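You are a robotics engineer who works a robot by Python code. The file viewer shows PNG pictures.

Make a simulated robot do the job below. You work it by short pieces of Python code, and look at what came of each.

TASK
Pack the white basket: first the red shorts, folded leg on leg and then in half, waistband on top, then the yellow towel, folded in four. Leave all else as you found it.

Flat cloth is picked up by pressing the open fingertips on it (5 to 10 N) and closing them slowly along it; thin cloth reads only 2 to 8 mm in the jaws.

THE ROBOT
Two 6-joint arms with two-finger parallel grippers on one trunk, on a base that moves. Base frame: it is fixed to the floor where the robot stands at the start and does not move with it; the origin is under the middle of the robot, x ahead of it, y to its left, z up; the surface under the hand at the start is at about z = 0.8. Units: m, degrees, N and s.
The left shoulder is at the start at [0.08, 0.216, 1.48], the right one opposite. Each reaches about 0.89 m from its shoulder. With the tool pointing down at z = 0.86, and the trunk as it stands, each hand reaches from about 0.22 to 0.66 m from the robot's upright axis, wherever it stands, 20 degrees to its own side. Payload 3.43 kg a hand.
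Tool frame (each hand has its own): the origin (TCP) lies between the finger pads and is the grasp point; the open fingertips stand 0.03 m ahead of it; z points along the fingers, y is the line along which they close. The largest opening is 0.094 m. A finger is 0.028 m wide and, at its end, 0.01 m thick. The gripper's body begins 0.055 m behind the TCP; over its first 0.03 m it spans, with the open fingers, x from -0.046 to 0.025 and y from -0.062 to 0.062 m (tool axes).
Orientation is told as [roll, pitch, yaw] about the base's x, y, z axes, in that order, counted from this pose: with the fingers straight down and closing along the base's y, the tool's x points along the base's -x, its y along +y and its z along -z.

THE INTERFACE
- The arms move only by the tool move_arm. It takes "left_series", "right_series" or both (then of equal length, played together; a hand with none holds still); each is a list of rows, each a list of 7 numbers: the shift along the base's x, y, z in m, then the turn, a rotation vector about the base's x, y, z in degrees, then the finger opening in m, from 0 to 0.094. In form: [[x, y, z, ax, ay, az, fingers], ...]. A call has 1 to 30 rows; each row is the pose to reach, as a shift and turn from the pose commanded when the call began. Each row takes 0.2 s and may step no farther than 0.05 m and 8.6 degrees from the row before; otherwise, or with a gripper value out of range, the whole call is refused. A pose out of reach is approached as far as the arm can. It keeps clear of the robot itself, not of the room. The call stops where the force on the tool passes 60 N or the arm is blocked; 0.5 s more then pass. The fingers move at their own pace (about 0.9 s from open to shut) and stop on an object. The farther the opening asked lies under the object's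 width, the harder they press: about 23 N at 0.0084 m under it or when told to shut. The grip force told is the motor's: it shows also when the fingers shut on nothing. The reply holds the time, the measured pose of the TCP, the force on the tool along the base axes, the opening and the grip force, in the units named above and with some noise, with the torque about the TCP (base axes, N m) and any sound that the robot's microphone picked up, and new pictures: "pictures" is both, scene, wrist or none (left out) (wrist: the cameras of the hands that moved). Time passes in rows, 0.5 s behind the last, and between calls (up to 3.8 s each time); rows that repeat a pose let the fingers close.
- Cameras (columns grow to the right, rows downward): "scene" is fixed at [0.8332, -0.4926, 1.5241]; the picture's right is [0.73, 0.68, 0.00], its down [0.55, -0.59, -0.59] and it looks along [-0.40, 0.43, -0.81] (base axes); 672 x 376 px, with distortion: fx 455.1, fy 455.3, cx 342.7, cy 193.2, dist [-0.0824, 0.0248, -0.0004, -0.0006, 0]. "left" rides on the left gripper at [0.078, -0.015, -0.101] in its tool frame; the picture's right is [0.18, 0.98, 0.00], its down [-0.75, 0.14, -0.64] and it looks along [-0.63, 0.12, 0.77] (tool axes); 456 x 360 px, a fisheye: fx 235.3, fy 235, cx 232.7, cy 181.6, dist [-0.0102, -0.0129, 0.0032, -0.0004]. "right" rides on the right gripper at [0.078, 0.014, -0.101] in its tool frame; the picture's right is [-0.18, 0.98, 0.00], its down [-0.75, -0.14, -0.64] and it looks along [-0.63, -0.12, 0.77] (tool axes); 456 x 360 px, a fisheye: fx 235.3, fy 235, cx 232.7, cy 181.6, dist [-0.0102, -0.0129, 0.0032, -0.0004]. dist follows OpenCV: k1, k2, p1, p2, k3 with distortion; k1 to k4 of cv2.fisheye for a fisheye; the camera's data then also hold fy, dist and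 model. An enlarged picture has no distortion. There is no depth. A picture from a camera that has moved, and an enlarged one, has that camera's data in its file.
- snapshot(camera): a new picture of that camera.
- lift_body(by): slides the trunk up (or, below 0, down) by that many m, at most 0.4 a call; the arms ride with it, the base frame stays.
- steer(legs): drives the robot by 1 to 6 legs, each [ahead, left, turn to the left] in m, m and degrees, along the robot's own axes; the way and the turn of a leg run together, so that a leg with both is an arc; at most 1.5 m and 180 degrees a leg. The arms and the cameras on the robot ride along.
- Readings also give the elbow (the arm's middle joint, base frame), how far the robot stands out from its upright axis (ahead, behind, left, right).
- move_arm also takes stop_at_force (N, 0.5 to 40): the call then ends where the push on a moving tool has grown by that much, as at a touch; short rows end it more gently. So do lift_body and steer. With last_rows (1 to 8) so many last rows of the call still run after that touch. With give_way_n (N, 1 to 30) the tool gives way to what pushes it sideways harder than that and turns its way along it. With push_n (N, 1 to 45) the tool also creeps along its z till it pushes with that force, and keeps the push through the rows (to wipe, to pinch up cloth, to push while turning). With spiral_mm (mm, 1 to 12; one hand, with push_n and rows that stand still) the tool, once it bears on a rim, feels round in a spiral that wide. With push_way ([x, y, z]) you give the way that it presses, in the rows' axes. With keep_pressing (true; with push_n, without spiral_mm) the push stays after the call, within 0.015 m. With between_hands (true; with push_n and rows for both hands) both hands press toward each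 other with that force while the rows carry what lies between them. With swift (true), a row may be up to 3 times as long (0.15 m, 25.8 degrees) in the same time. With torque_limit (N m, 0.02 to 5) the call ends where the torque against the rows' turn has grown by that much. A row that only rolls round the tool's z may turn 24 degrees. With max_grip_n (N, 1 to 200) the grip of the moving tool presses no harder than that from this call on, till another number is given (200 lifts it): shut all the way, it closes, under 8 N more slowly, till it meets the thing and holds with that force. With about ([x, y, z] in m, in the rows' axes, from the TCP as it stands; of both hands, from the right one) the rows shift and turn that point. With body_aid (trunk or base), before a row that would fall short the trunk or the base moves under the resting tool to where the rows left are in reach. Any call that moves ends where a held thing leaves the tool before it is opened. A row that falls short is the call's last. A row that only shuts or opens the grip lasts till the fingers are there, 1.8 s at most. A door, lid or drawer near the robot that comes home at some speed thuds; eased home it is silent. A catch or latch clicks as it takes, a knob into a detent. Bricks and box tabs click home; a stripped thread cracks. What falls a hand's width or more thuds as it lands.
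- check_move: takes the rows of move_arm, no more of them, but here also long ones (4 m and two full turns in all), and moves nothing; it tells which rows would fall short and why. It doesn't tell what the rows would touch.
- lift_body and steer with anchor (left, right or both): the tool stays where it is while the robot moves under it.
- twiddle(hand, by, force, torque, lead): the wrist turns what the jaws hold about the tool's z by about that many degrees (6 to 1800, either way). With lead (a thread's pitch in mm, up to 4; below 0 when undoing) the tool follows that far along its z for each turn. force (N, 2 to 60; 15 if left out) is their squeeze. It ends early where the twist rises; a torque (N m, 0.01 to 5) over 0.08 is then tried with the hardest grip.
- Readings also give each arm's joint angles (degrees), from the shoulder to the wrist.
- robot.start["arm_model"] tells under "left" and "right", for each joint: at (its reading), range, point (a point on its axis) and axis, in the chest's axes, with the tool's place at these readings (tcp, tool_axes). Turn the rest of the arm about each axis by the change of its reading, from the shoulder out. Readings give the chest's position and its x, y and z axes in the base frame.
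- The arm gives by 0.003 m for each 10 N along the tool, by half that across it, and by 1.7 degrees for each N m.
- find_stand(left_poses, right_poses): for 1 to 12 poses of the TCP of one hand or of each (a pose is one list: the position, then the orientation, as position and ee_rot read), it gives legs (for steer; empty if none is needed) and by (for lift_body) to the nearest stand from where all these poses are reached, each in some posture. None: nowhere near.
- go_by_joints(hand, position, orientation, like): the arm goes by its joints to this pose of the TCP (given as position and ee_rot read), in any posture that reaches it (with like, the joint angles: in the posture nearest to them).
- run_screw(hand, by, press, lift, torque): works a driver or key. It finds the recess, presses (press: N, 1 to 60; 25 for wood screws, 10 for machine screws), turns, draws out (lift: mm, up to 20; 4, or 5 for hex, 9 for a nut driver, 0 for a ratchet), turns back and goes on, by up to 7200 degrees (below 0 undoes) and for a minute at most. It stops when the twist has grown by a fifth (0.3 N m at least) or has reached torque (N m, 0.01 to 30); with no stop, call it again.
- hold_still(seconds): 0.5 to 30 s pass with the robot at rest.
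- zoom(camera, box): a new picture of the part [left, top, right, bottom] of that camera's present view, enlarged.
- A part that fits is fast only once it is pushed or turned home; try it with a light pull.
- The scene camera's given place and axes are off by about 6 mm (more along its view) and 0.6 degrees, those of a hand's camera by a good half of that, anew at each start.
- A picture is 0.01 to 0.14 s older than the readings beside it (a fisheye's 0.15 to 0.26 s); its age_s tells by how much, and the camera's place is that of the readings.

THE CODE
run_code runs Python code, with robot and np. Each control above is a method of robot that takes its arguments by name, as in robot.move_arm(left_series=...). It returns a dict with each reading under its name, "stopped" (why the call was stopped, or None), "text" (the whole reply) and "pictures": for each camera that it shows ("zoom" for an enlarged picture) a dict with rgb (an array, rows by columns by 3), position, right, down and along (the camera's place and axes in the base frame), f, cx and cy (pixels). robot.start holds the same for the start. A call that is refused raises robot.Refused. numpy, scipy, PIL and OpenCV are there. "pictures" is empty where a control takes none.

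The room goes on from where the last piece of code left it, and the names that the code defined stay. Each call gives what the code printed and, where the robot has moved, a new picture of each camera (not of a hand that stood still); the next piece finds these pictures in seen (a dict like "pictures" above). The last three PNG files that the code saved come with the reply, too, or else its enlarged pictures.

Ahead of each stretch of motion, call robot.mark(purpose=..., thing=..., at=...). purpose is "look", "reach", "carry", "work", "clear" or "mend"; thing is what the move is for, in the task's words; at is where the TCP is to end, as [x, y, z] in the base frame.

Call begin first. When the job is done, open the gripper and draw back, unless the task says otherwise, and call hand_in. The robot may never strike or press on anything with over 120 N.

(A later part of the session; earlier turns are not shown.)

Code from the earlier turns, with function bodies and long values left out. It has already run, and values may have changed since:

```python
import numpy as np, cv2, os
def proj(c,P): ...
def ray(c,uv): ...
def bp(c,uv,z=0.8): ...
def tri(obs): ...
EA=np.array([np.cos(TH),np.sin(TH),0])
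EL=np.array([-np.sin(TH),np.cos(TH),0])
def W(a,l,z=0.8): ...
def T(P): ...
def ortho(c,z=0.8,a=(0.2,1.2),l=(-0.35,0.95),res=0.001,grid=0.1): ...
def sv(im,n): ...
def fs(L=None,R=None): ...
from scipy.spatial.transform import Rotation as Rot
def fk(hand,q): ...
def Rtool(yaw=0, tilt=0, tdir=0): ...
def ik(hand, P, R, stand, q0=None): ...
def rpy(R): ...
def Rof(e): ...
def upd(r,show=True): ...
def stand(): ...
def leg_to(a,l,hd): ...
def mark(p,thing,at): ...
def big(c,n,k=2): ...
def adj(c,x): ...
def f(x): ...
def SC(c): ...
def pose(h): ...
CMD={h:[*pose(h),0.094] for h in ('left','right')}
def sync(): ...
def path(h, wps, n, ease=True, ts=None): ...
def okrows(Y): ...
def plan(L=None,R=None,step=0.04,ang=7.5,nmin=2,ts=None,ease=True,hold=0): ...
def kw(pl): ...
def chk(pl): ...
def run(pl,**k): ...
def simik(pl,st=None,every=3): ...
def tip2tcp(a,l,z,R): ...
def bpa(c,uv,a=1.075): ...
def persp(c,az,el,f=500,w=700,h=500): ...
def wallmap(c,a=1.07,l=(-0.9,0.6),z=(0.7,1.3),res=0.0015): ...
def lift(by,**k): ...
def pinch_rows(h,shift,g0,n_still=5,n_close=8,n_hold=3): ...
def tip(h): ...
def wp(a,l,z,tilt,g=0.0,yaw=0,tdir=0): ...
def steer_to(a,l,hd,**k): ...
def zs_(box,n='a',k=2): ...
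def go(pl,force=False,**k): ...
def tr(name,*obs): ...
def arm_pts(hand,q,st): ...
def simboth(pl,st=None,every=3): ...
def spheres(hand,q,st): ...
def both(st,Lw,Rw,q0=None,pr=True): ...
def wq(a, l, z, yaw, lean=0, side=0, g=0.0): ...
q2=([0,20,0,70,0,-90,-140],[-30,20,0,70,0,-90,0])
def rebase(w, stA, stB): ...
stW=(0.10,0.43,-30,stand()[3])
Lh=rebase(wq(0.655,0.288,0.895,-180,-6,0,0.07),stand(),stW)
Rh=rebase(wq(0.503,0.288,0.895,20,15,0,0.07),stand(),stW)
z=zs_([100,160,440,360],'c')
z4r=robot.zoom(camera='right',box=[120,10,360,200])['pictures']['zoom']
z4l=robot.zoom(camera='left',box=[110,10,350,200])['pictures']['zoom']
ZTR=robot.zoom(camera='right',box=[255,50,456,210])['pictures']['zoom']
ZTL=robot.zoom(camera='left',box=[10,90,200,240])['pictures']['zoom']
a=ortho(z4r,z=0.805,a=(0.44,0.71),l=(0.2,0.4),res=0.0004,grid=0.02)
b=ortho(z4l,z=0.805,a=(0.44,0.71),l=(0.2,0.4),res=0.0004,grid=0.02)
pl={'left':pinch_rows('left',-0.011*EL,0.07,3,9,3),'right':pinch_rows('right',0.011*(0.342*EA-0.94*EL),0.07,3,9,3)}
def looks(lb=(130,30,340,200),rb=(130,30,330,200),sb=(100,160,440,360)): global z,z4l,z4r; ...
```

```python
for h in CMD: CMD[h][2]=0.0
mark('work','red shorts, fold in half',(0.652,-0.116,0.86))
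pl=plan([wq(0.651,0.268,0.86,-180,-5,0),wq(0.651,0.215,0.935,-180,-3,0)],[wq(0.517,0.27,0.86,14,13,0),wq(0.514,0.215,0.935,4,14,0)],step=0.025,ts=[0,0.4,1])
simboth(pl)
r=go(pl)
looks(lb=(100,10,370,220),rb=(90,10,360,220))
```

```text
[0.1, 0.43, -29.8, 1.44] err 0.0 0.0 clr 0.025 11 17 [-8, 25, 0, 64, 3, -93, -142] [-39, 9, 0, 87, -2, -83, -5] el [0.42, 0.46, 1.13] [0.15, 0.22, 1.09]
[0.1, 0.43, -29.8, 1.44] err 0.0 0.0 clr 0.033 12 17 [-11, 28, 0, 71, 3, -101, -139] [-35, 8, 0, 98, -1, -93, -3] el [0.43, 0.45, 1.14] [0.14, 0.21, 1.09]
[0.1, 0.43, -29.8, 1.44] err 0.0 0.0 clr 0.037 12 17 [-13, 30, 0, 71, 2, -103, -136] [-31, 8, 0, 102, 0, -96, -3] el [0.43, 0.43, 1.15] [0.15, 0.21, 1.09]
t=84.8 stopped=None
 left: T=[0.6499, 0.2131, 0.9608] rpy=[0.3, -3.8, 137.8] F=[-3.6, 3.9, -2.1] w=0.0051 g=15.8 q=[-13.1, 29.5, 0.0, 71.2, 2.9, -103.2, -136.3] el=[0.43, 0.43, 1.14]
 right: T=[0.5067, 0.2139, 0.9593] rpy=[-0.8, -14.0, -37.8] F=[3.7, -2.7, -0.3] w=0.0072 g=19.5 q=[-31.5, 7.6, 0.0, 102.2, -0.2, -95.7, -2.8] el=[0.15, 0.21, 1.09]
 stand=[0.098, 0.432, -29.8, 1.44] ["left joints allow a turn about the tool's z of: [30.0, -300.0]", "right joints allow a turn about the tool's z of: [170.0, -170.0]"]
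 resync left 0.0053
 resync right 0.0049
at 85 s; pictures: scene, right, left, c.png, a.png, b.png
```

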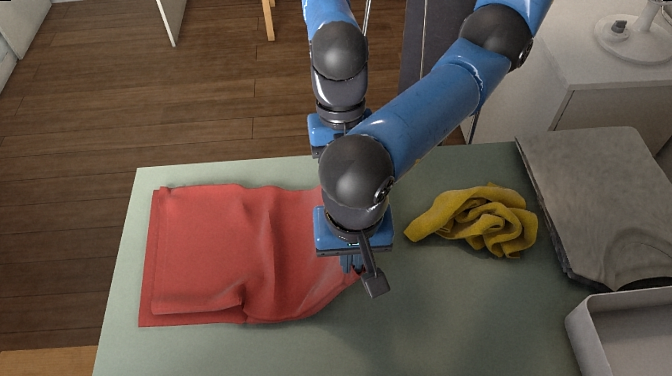

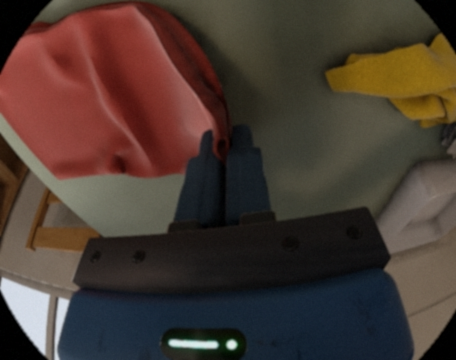

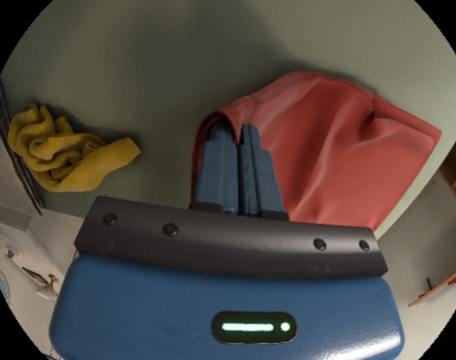

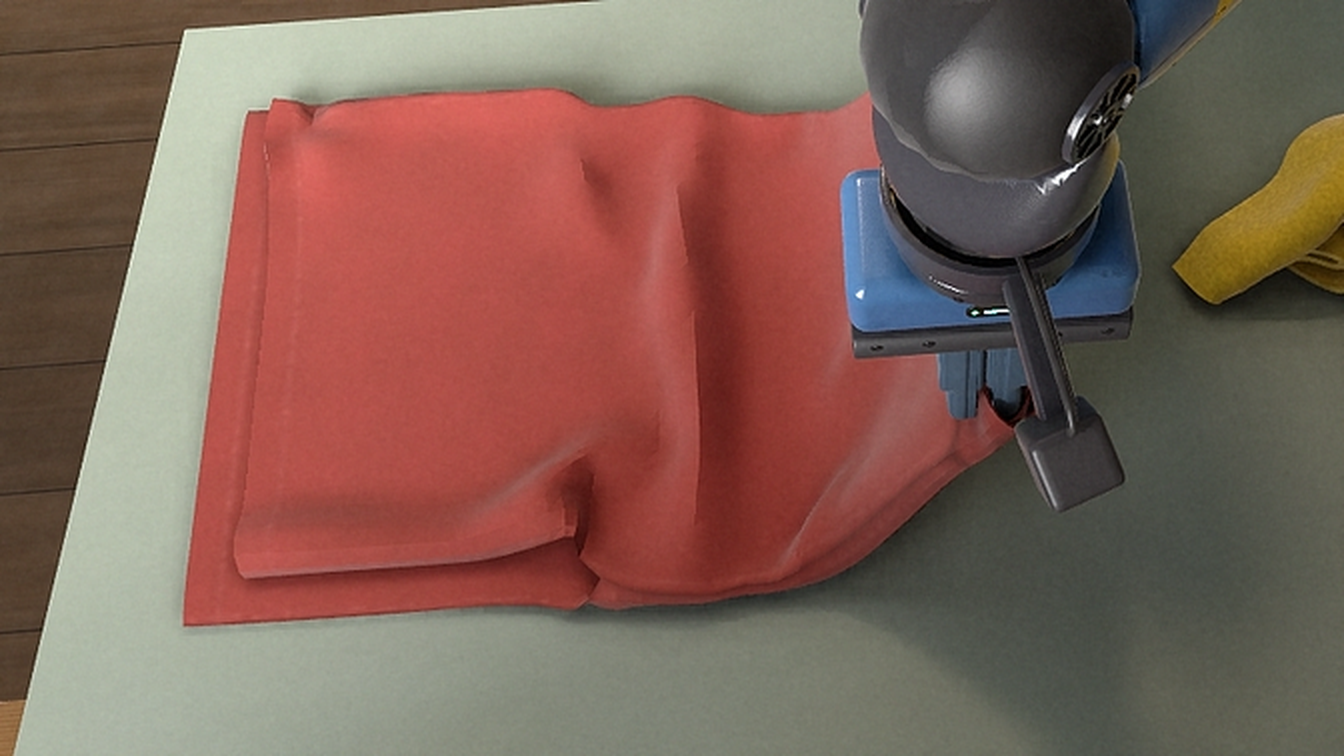

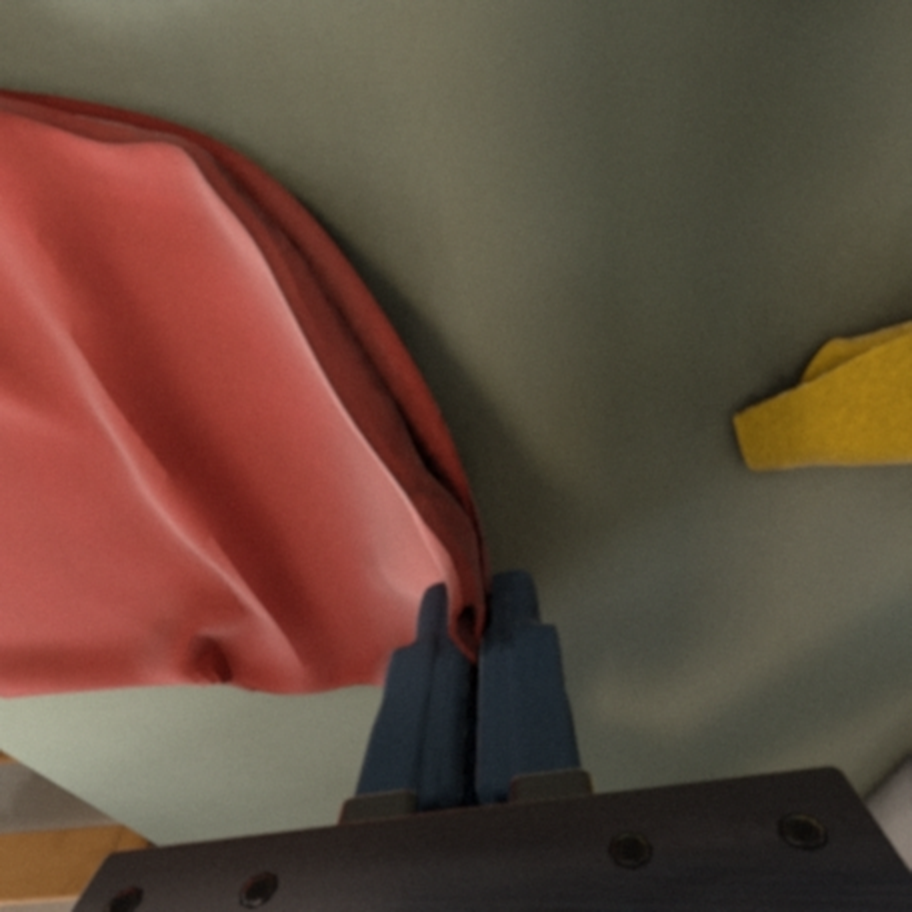

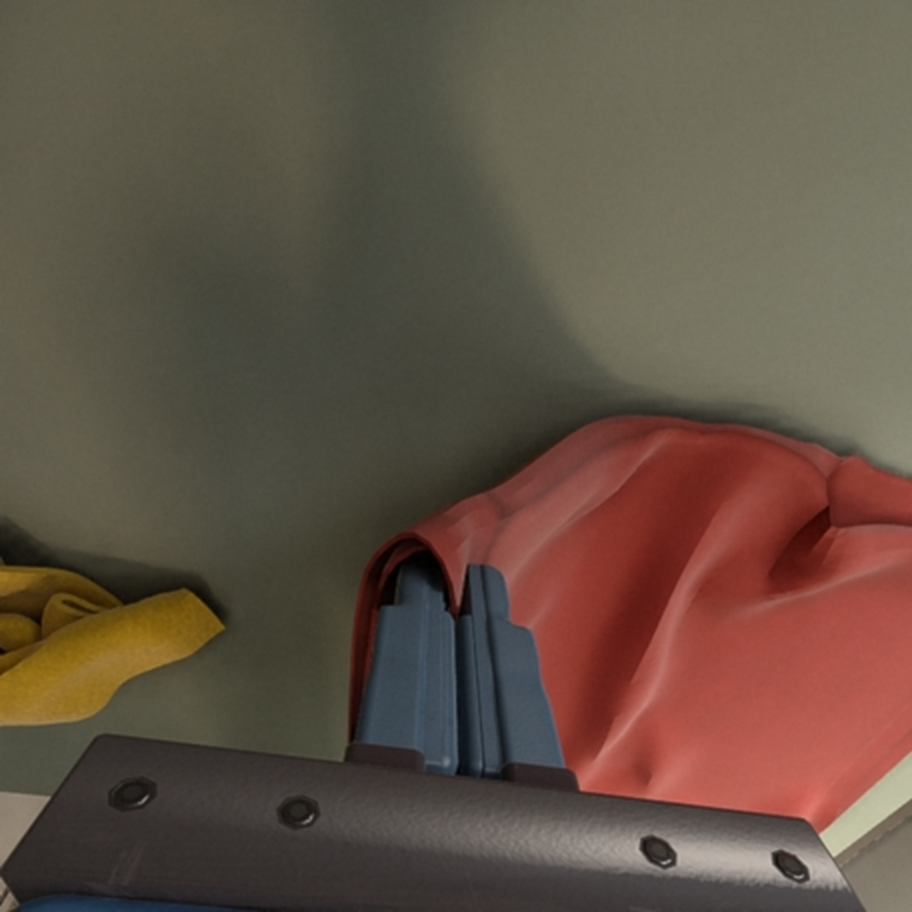

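```python
s=stand()
r=steer_to(s[0],s[1]-0.268,s[2])
looks(lb=(60,10,370,220),rb=(90,10,400,220),sb=(90,150,400,360))
print(tip('left'),tip('right'))
```

```text
leg [ 0.133 -0.233  0.   ]
t=87.5 stopped=None
 left: T=[0.6481, -0.0576, 0.9603] rpy=[0.0, -3.8, 137.8] F=[-3.4, 3.8, -1.1] w=0.0051 g=16.1 q=[-13.2, 29.5, 0.0, 71.1, 2.7, -103.4, -136.3] el=[0.43, 0.16, 1.14]
 right: T=[0.5049, -0.0568, 0.9592] rpy=[-0.8, -13.9, -37.8] F=[3.1, -3.5, -1.7] w=0.0072 g=19.6 q=[-31.5, 7.6, 0.0, 102.2, -0.2, -95.8, -2.8] el=[0.14, -0.06, 1.09]
 stand=[0.099, 0.16, -30.1, 1.44] []
[ 0.64614    -0.0576098   0.93036596] [ 0.51214244 -0.05672848  0.93008134]
at 88 s; pictures: scene, right, left, c.png, a.png, b.png
```

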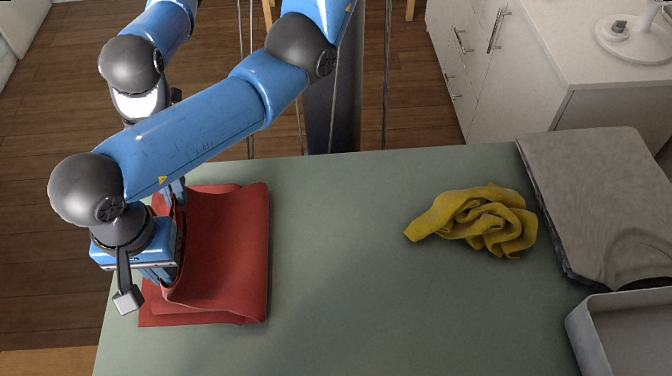

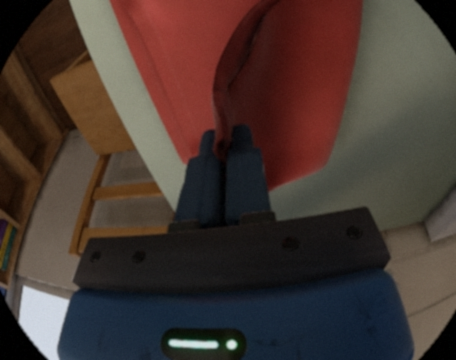

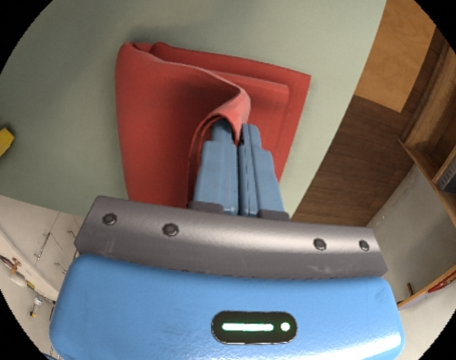

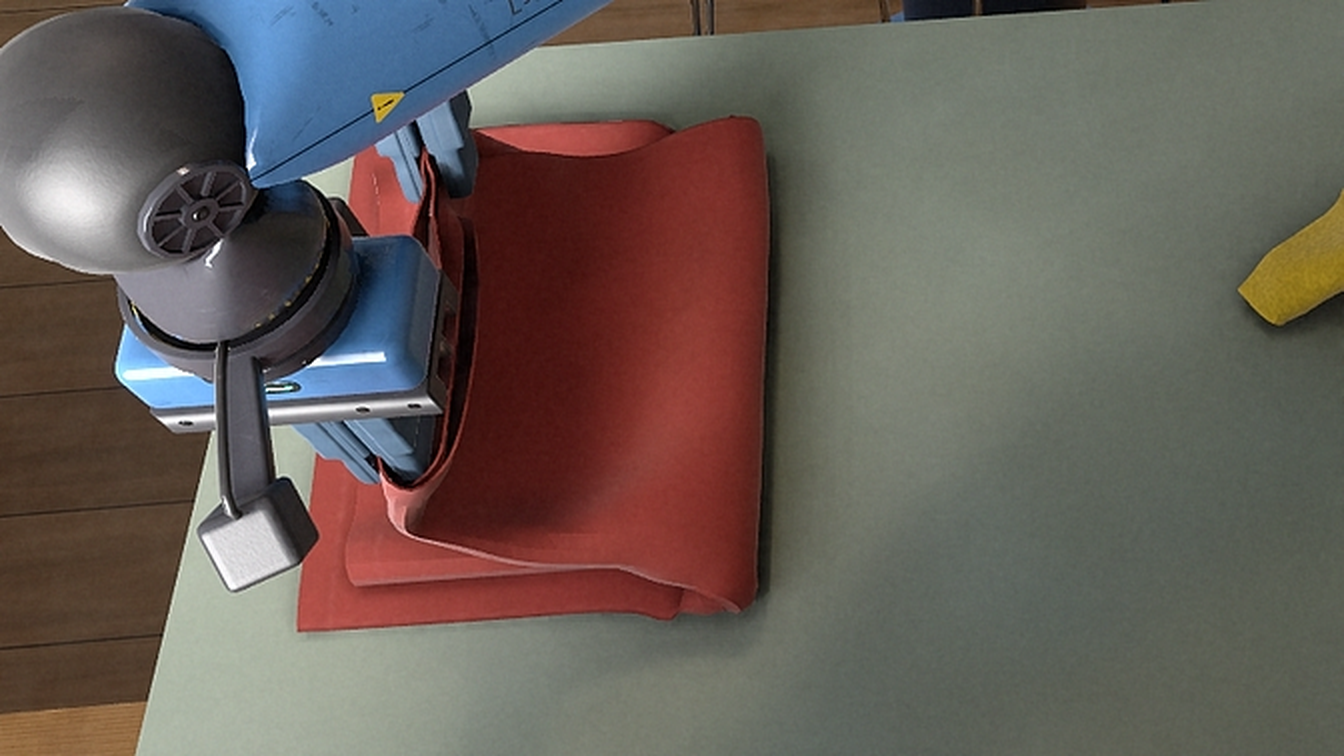

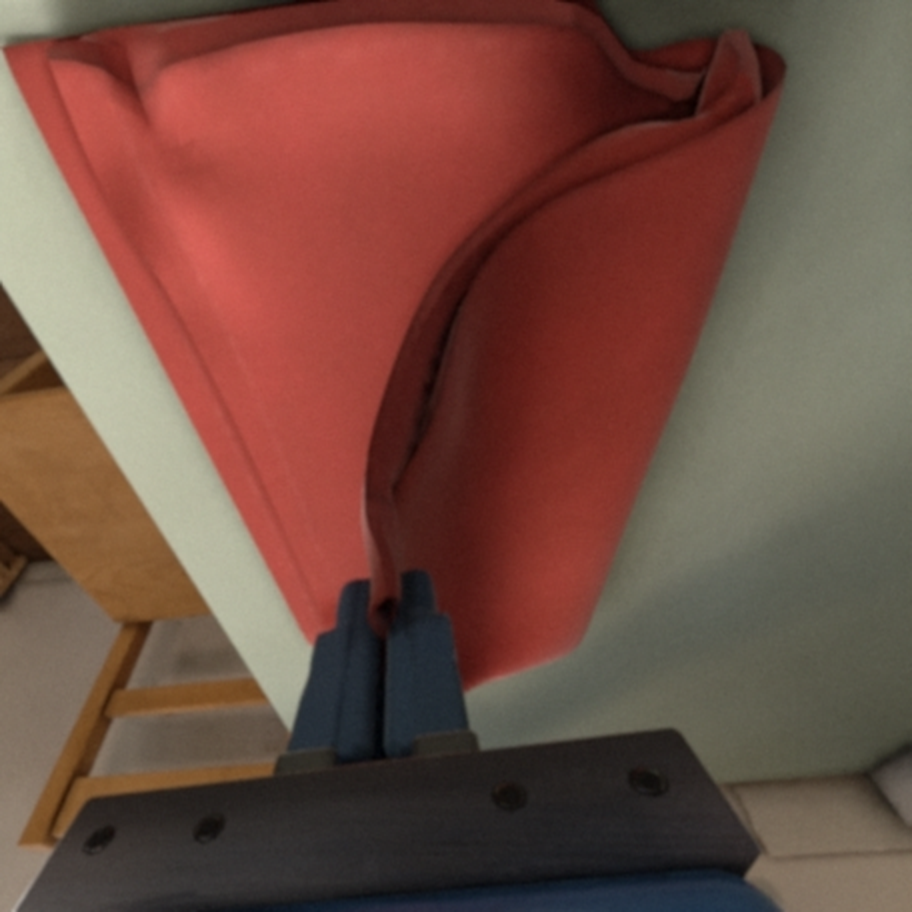

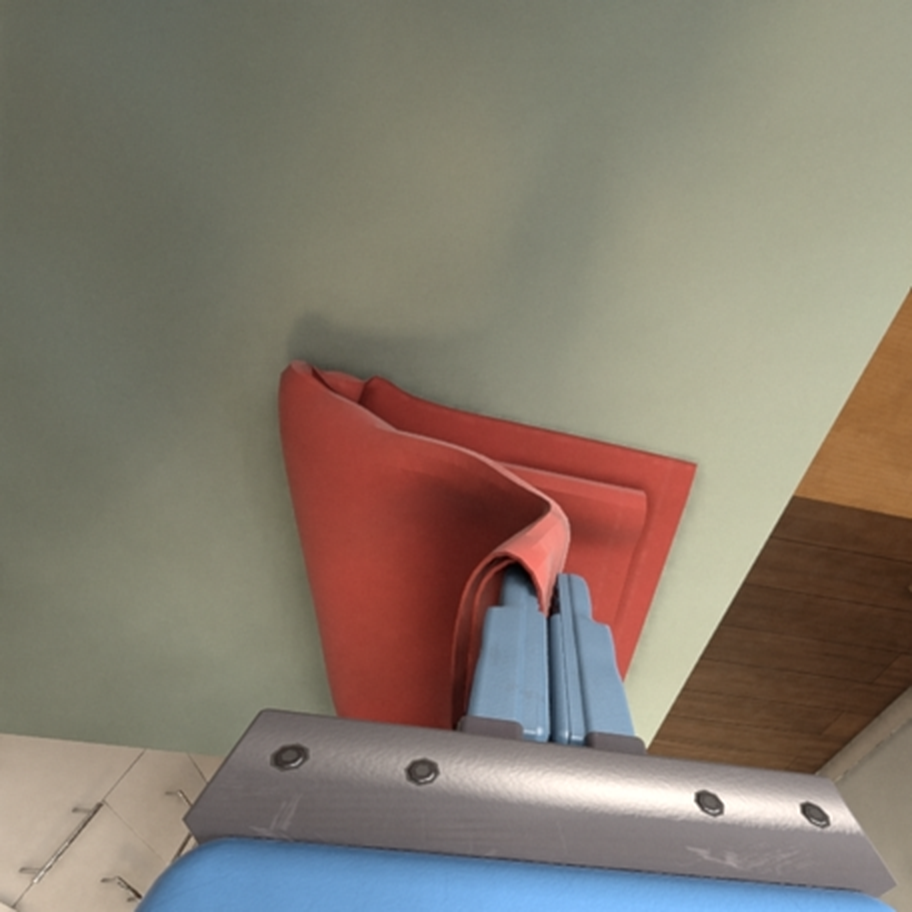

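```python
sv(ortho(z,z=0.815,a=(0.33,0.73),l=(-0.25,0.25),grid=0.05,res=0.0007),'a')
s=stand()
for cz in (1.44,1.39,1.36):
    for sd in (0,15,25):
        print(sd,end=' ');both((s[0],s[1],s[2],cz),wq(0.648,-0.108,0.835,-180,2,sd),wq(0.512,-0.11,0.835,4,18,sd),q2)
```

```text
0 [0.1, 0.16, -30.1, 1.44] err 0.0 0.0 clr 0.058 13 17 [-19, 38, 0, 40, -2, -76, -131] [-24, 4, 0, 88, 2, -75, -11] el [0.44, 0.12, 1.18] [0.12, -0.07, 1.08]
15 [0.1, 0.16, -30.1, 1.44] err 0.018 0.0 clr 0.05 22 22 [-22, 51, 0, 12, -11, -72, -124] [-15, 6, 0, 85, 19, -77, -19] el [0.46, 0.06, 1.24] [0.13, -0.09, 1.08]
25 [0.1, 0.16, -30.1, 1.44] err 0.041 0.0 clr 0.045 22 22 [-24, 52, 0, 12, -16, -76, -122] [-10, 8, 0, 80, 29, -79, -23] el [0.45, 0.06, 1.24] [0.14, -0.1, 1.09]
0 [0.1, 0.16, -30.1, 1.39] err 0.0 0.0 clr 0.051 12 17 [-19, 34, 0, 55, -1, -88, -131] [-24, 4, 0, 97, 2, -84, -10] el [0.43, 0.13, 1.11] [0.12, -0.07, 1.03]
15 [0.1, 0.16, -30.1, 1.39] err 0.0 0.0 clr 0.059 22 22 [-22, 53, 0, 18, -11, -82, -125] [-15, 6, 0, 94, 19, -86, -16] el [0.46, 0.06, 1.2] [0.13, -0.09, 1.03]
25 [0.1, 0.16, -30.1, 1.39] err 0.023 0.0 clr 0.049 22 22 [-25, 55, 0, 12, -16, -83, -122] [-10, 8, 0, 89, 29, -87, -19] el [0.46, 0.05, 1.21] [0.14, -0.1, 1.04]
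0 [0.1, 0.16, -30.1, 1.36] err 0.0 0.0 clr 0.049 12 17 [-19, 34, 0, 61, -1, -94, -131] [-24, 5, 0, 102, 2, -89, -10] el [0.43, 0.13, 1.08] [0.13, -0.07, 1.0]
15 [0.1, 0.16, -30.1, 1.36] err 0.0 0.0 clr 0.059 22 22 [-22, 47, 0, 36, -11, -94, -127] [-15, 6, 0, 99, 19, -91, -14] el [0.45, 0.08, 1.14] [0.13, -0.09, 1.0]
25 [0.1, 0.16, -30.1, 1.36] err 0.013 0.0 clr 0.053 22 22 [-25, 58, 0, 12, -16, -87, -123] [-10, 8, 0, 94, 29, -92, -16] el [0.46, 0.04, 1.2] [0.14, -0.1, 1.01]
at 88 s; pictures: a.png
```

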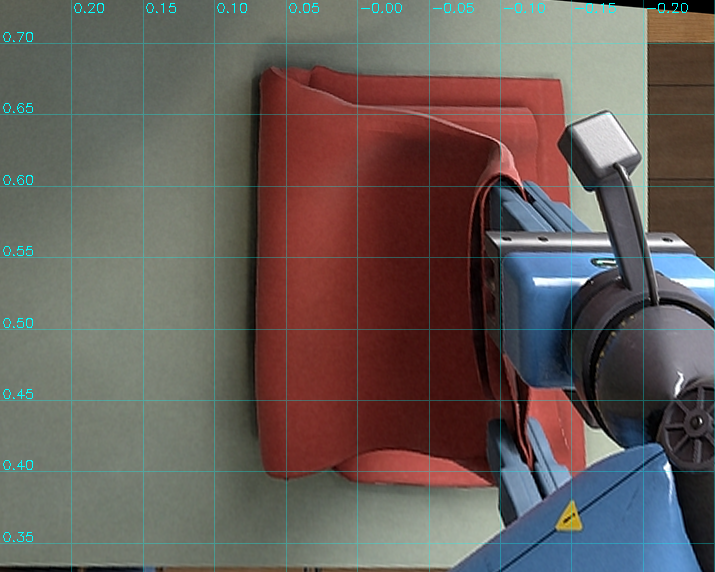

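```python
pl=plan([wq(0.648,-0.085,0.885,-180,0,2),wq(0.648,-0.102,0.838,-180,3,3)],[wq(0.514,-0.086,0.885,4,16,10),wq(0.514,-0.105,0.838,4,18,18)],step=0.022,ts=[0,0.5,1])
r=go(pl)
mark('clear','red shorts',(0.64,-0.13,0.94))
pl=plan([wq(0.647,-0.118,0.855,-180,3,2,0.03),wq(0.64,-0.132,0.91,-180,3,0,0.04)],[wq(0.513,-0.123,0.855,4,18,16,0.03),wq(0.505,-0.14,0.91,3,18,8,0.04)],step=0.022,ts=[0,0.35,1])
for h in pl:
    pl[h][:,6]=np.maximum(pl[h][:,6],0.03)
    pl[h]=np.vstack([[0,0,0,0,0,0,0.028],pl[h]])
r=go(pl)
looks(lb=(60,10,370,220),rb=(120,10,420,220),sb=(90,150,400,360))
```

```text
t=93.7 stopped=None
 left: T=[0.6455, -0.1021, 0.8687] rpy=[-2.8, 2.9, 138.0] F=[0.1, 1.9, -1.7] w=0.0051 g=16.1 q=[-19.3, 37.4, 0.0, 40.7, -4.1, -78.4, -129.6] el=[0.44, 0.12, 1.18]
 right: T=[0.505, -0.1126, 0.8662] rpy=[17.5, -18.5, -43.6] F=[0.2, -0.2, 3.1] w=0.007 g=18.8 q=[-14.4, 6.6, 0.0, 84.1, 21.9, -78.0, -19.2] el=[0.14, -0.09, 1.08]
 stand=[0.099, 0.16, -30.0, 1.44] ["left joints allow a turn about the tool's z of: [40.0, -300.0]", "right joints allow a turn about the tool's z of: [190.0, -150.0]"]
t=95.8 stopped=None
 left: T=[0.6386, -0.1297, 0.9403] rpy=[-0.1, 3.1, 138.2] F=[-0.7, 0.1, -1.9] w=0.0391 g=0.1 q=[-21.1, 35.9, 0.0, 56.6, -2.5, -90.6, -128.6] el=[0.43, 0.12, 1.17]
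 right: T=[0.4953, -0.1425, 0.9391] rpy=[7.3, -18.3, -41.4] F=[-1.1, 0.4, -0.6] w=0.04 g=0.1 q=[-14.5, 5.3, 0.0, 100.2, 12.1, -89.9, -15.8] el=[0.13, -0.08, 1.08]
 stand=[0.099, 0.16, -30.0, 1.44] ["left joints allow a turn about the tool's z of: [40.0, -300.0]", "right joints allow a turn about the tool's z of: [180.0, -150.0]"]
at 96 s; pictures: scene, right, left, c.png, a.png, b.png
```

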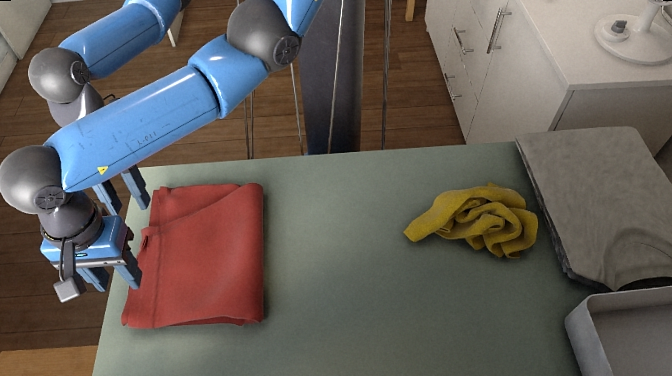

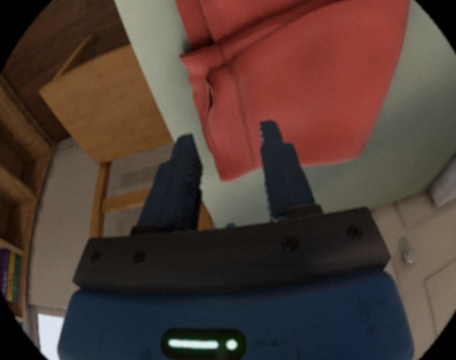

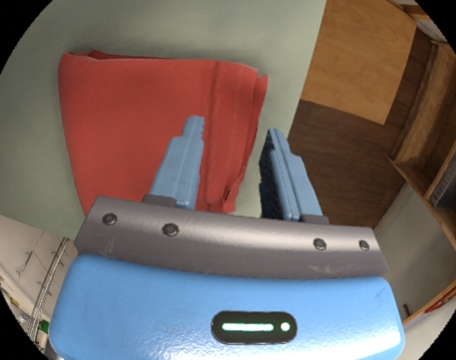

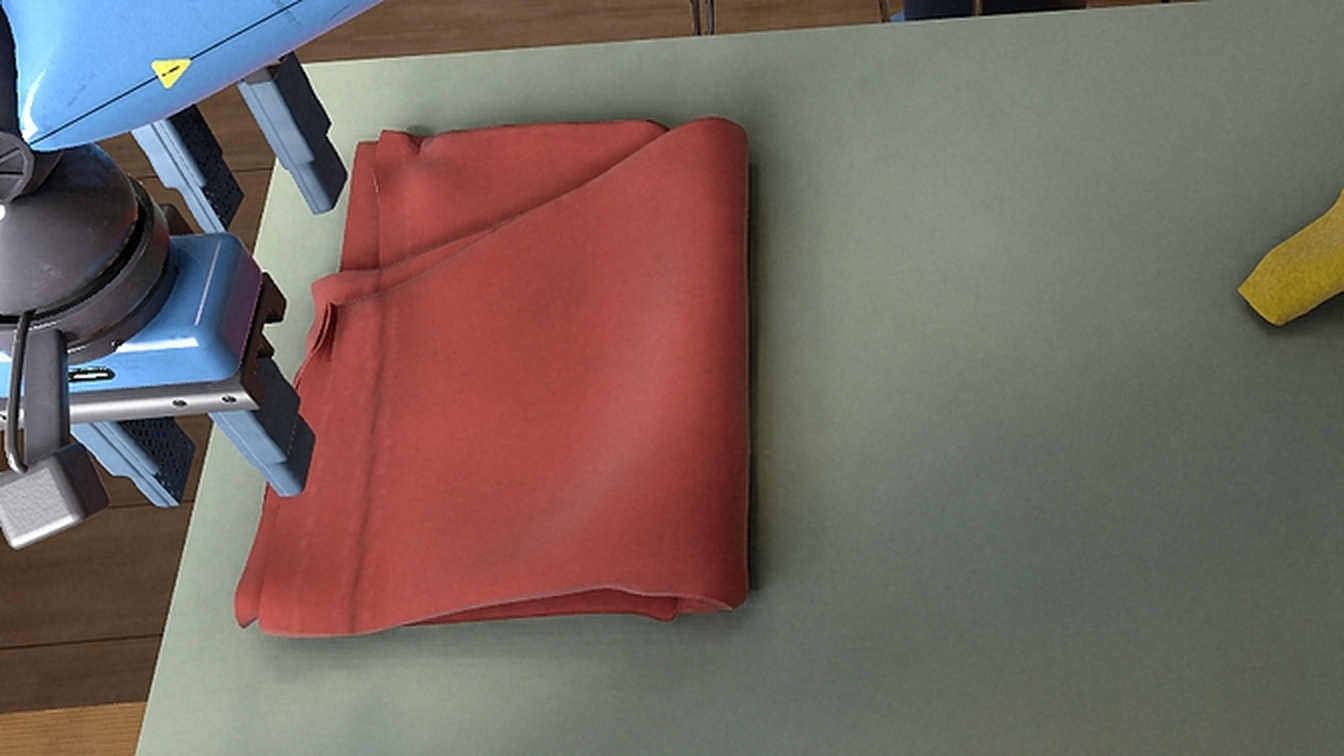

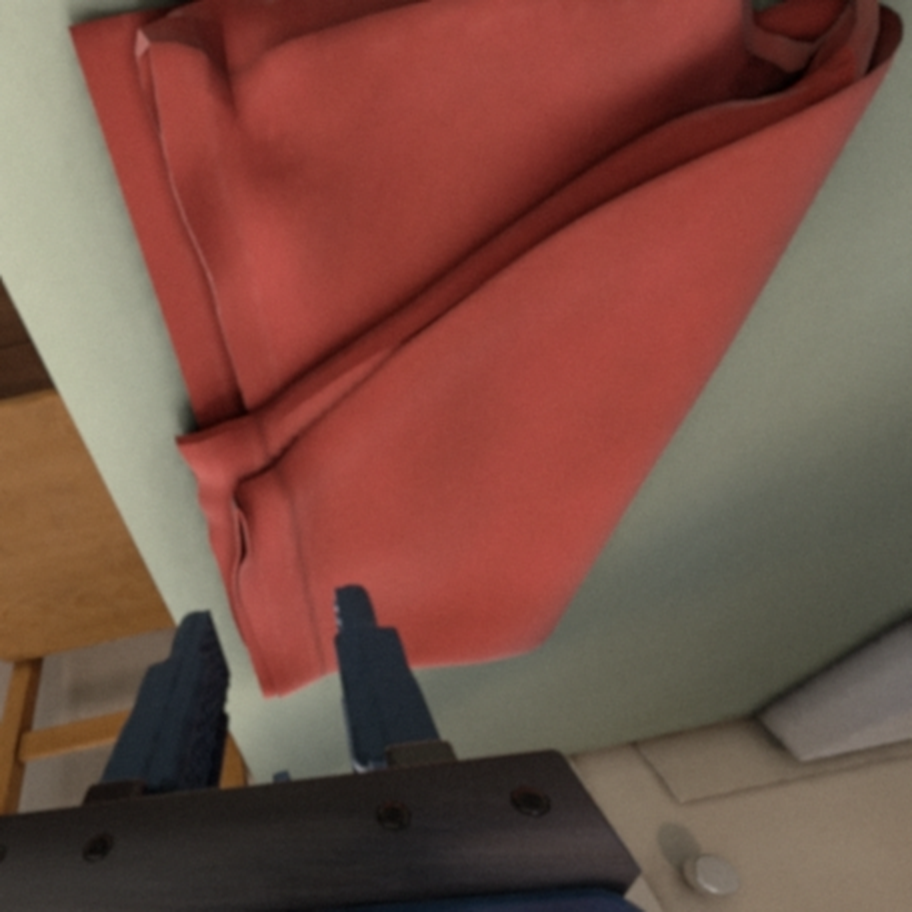

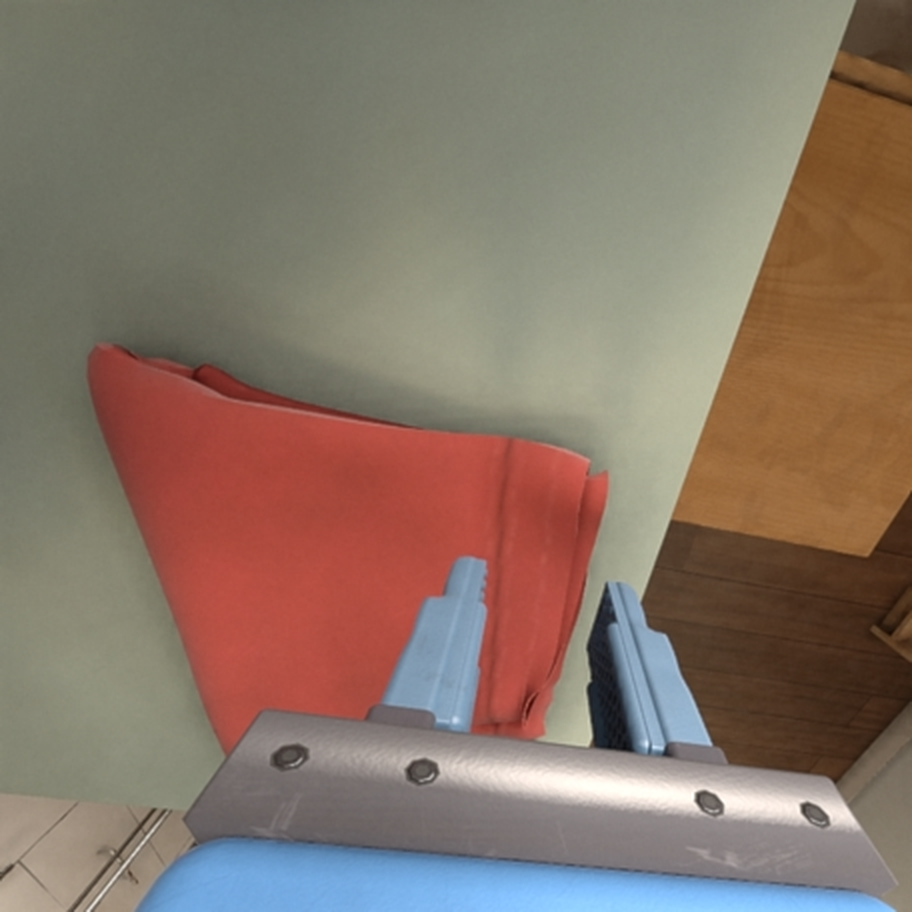

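```python
sv(ortho(z,z=0.815,a=(0.33,0.73),l=(-0.25,0.25),grid=0.05,res=0.0007),'a')
s=stand()
GL=wq(0.632,0.030,0.812,-180,0,-6,0.078); GR=wq(0.447,0.030,0.814,0,12,-6,0.078)
pl=plan([wq(0.632,-0.02,0.895,-180,1,-4,0.07),wq(0.632,0.030,0.86,-180,0,-6,0.078),GL],[wq(0.455,-0.02,0.895,0,13,-3,0.07),wq(0.447,0.030,0.86,0,12,-6,0.078),GR],step=0.03,ts=[0,0.5,0.78,1])
chk(pl); simboth(pl)
def pair(ca,cl,z_,psi,tilt,sep=0.185,g=0.0,lean=(0,12)):
    # psi: turn of the piece from the pick (deg); tilt: fingers toward the trailing side
    Rz=Rot.from_euler('z',np.radians(psi)).as_matrix(); Rt=Rot.from_rotvec(EA*np.radians(-tilt)).as_matrix()
    out=[]
    for sgn,yaw,ln in ((1,-180,lean[0]),(-1,0,lean[1])):
        R=Rz@Rt@Rtool(yaw,ln); P=W(ca,cl,z_)+sgn*sep/2*(Rz@EA); out.append((P-0.03*R[:,2],R,g))
    return out
print('lift')
for w in [pair(0.54,0.03,0.88,0,10),pair(0.545,0.02,1.0,15,20),pair(0.55,0.0,1.07,40,30),pair(0.56,-0.03,1.12,60,38)]: both(s,*w,q2)
print('basket'); q3=([0,30,0,70,0,-70,-100],[-20,30,0,70,0,-70,-60])
for cz,w in [(1.44,pair(0.93,0.72,1.13,90,48)),(1.32,pair(0.93,0.72,1.01,90,48)),(1.32,pair(0.99,0.72,1.0,90,50)),(1.32,pair(0.9,0.72,0.92,90,35)),(1.32,pair(0.81,0.72,0.83,90,15))]: both((0.18,0.46,14,cz),*w,q3)
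```

```text
12 rows: every row is in reach
[0.1, 0.16, -30.0, 1.44] err 0.0 0.0 clr 0.066 12 17 [-18, 28, 0, 70, 0, -95, -132] [-25, 1, 0, 105, 4, -91, -5] el [0.41, 0.16, 1.14] [0.1, -0.07, 1.08]
[0.1, 0.16, -30.0, 1.44] err 0.0 0.0 clr 0.049 11 17 [-11, 19, 0, 82, 2, -97, -138] [-40, -1, 0, 106, -5, -93, 9] el [0.39, 0.21, 1.11] [0.09, -0.06, 1.08]
[0.1, 0.16, -30.0, 1.44] err 0.0 0.0 clr 0.033 11 17 [-5, 13, 0, 83, 5, -92, -144] [-50, 0, 0, 97, -10, -88, 18] el [0.37, 0.24, 1.1] [0.1, -0.05, 1.08]
[0.1, 0.16, -30.0, 1.44] err 0.0 0.0 clr 0.036 11 17 [-5, 14, 0, 74, 5, -84, -145] [-50, 1, 0, 90, -10, -81, 20] el [0.37, 0.24, 1.1] [0.1, -0.05, 1.08]
lift
[0.1, 0.16, -30.0, 1.44] err 0.0 0.0 clr 0.027 11 17 [-4, 12, 0, 88, 8, -94, -145] [-52, 2, 0, 100, -14, -94, 19] el [0.37, 0.25, 1.09] [0.1, -0.05, 1.08]
[0.1, 0.16, -30.0, 1.44] err 0.0 0.0 clr 0.072 12 17 [1, 9, 0, 112, 15, -106, -130] [-51, 4, 0, 118, -22, -110, -6] el [0.36, 0.26, 1.09] [0.12, -0.04, 1.08]
[0.1, 0.16, -30.0, 1.44] err 0.0 0.0 clr 0.099 22 22 [0, 3, 0, 130, 10, -105, -105] [-42, 3, 0, 130, -20, -106, -42] el [0.33, 0.28, 1.08] [0.11, -0.05, 1.08]
[0.1, 0.16, -30.0, 1.44] err 0.0 0.0 clr 0.099 22 22 [-12, 2, 0, 139, -8, -104, -82] [-27, 6, 0, 134, -5, -100, -70] el [0.31, 0.27, 1.08] [0.13, -0.07, 1.08]
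basket
[0.18, 0.46, 14.0, 1.44] err 0.0 0.0 clr 0.099 22 22 [-1, 40, 0, 75, 10, -68, -102] [-20, 37, 0, 81, -15, -70, -62] el [0.46, 0.75, 1.19] [0.51, 0.41, 1.17]
[0.18, 0.46, 14.0, 1.32] err 0.0 0.0 clr 0.099 22 22 [-1, 40, 0, 75, 10, -68, -102] [-20, 37, 0, 81, -15, -70, -62] el [0.46, 0.75, 1.07] [0.51, 0.41, 1.05]
[0.18, 0.46, 14.0, 1.32] err 0.0 0.0 clr 0.099 22 22 [-2, 50, 0, 54, 11, -54, -104] [-17, 44, 0, 64, -14, -59, -62] el [0.5, 0.75, 1.11] [0.55, 0.42, 1.08]
[0.18, 0.46, 14.0, 1.32] err 0.0 0.0 clr 0.099 22 22 [-2, 39, 0, 66, 8, -71, -103] [-20, 35, 0, 73, -8, -72, -60] el [0.46, 0.74, 1.06] [0.51, 0.4, 1.05]
[0.18, 0.46, 14.0, 1.32] err 0.0 0.0 clr 0.099 22 22 [-1, 35, 0, 64, 3, -84, -103] [-21, 31, 0, 70, 1, -82, -57] el [0.44, 0.74, 1.04] [0.49, 0.4, 1.03]
at 96 s; pictures: scene, a.png
```

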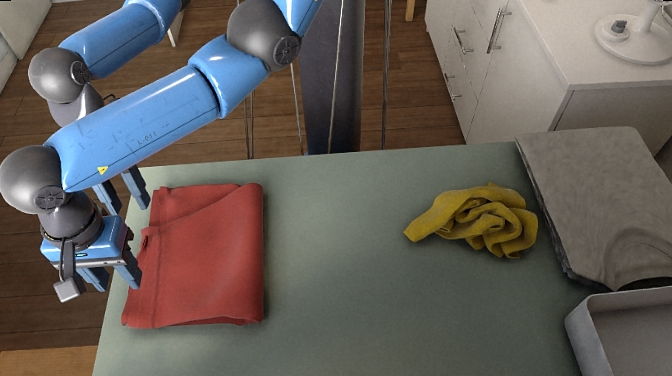

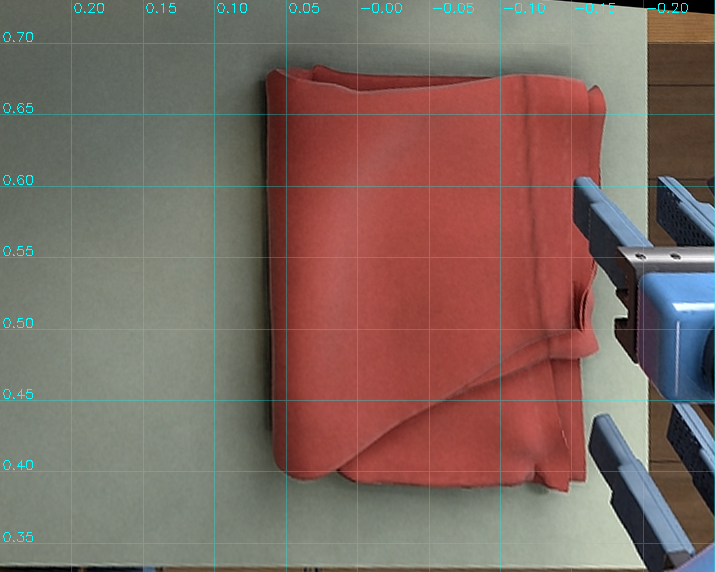

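```python
GL=wq(0.634,0.032,0.813,-180,0,-6,0.078); GR=wq(0.452,0.030,0.816,0,13,-6,0.078)
pl=plan([wq(0.634,-0.02,0.895,-180,1,-4,0.07),wq(0.634,0.031,0.86,-180,0,-6,0.078),GL],[wq(0.458,-0.02,0.895,0,14,-3,0.07),wq(0.452,0.029,0.86,0,13,-6,0.078),GR],step=0.03,ts=[0,0.5,0.78,1])
mark('reach','red shorts, fold edge',(0.634,0.034,0.843))
r=go(pl)
mark('work','red shorts, grip the fold',(0.634,0.01,0.838))
pl={h:pinch_rows(h,-0.024*EL,0.078,3,9,3) for h in ('left','right')}
r=run(pl,push_n=7,push_way=[0,0,-1])
looks(sb=(90,150,400,360))
```

```text
t=98.8 stopped=None
 left: T=[0.6342, 0.0368, 0.8435] rpy=[5.9, -0.1, 137.9] F=[0.3, -0.9, -0.5] w=0.0765 g=0.0 q=[-4.8, 13.6, 0.0, 74.2, 4.9, -84.5, -145.5] el=[0.38, 0.24, 1.1]
 right: T=[0.4446, 0.0346, 0.8453] rpy=[-6.2, -13.0, -40.7] F=[0.5, 0.7, -0.9] w=0.0789 g=0.2 q=[-49.7, 0.7, 0.0, 89.7, -10.1, -80.1, 19.8] el=[0.1, -0.05, 1.08]
 stand=[0.099, 0.16, -30.0, 1.44] ["left joints allow a turn about the tool's z of: [20.0, -310.0]", "right joints allow a turn about the tool's z of: [150.0, -190.0]"]
t=102.0 stopped=None
 left: T=[0.6331, 0.0147, 0.8436] rpy=[5.7, -0.2, 138.0] F=[2.1, 6.1, 7.6] w=0.0163 g=21.3 q=[-7.2, 16.4, 0.0, 70.1, 4.7, -83.4, -143.0] el=[0.39, 0.22, 1.1]
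 right: T=[0.4461, 0.0131, 0.839] rpy=[-6.3, -13.5, -40.7] F=[0.6, 0.9, 7.4] w=0.0147 g=20.2 q=[-46.2, 0.0, 0.0, 89.2, -9.6, -77.9, 16.6] el=[0.09, -0.05, 1.08]
 stand=[0.099, 0.16, -30.0, 1.44] ["left joints allow a turn about the tool's z of: [30.0, -310.0]", "right joints allow a turn about the tool's z of: [150.0, -180.0]"]
 resync left 0.0037
 resync right 0.0073
at 102 s; pictures: scene, right, left, c.png, a.png, b.png
```

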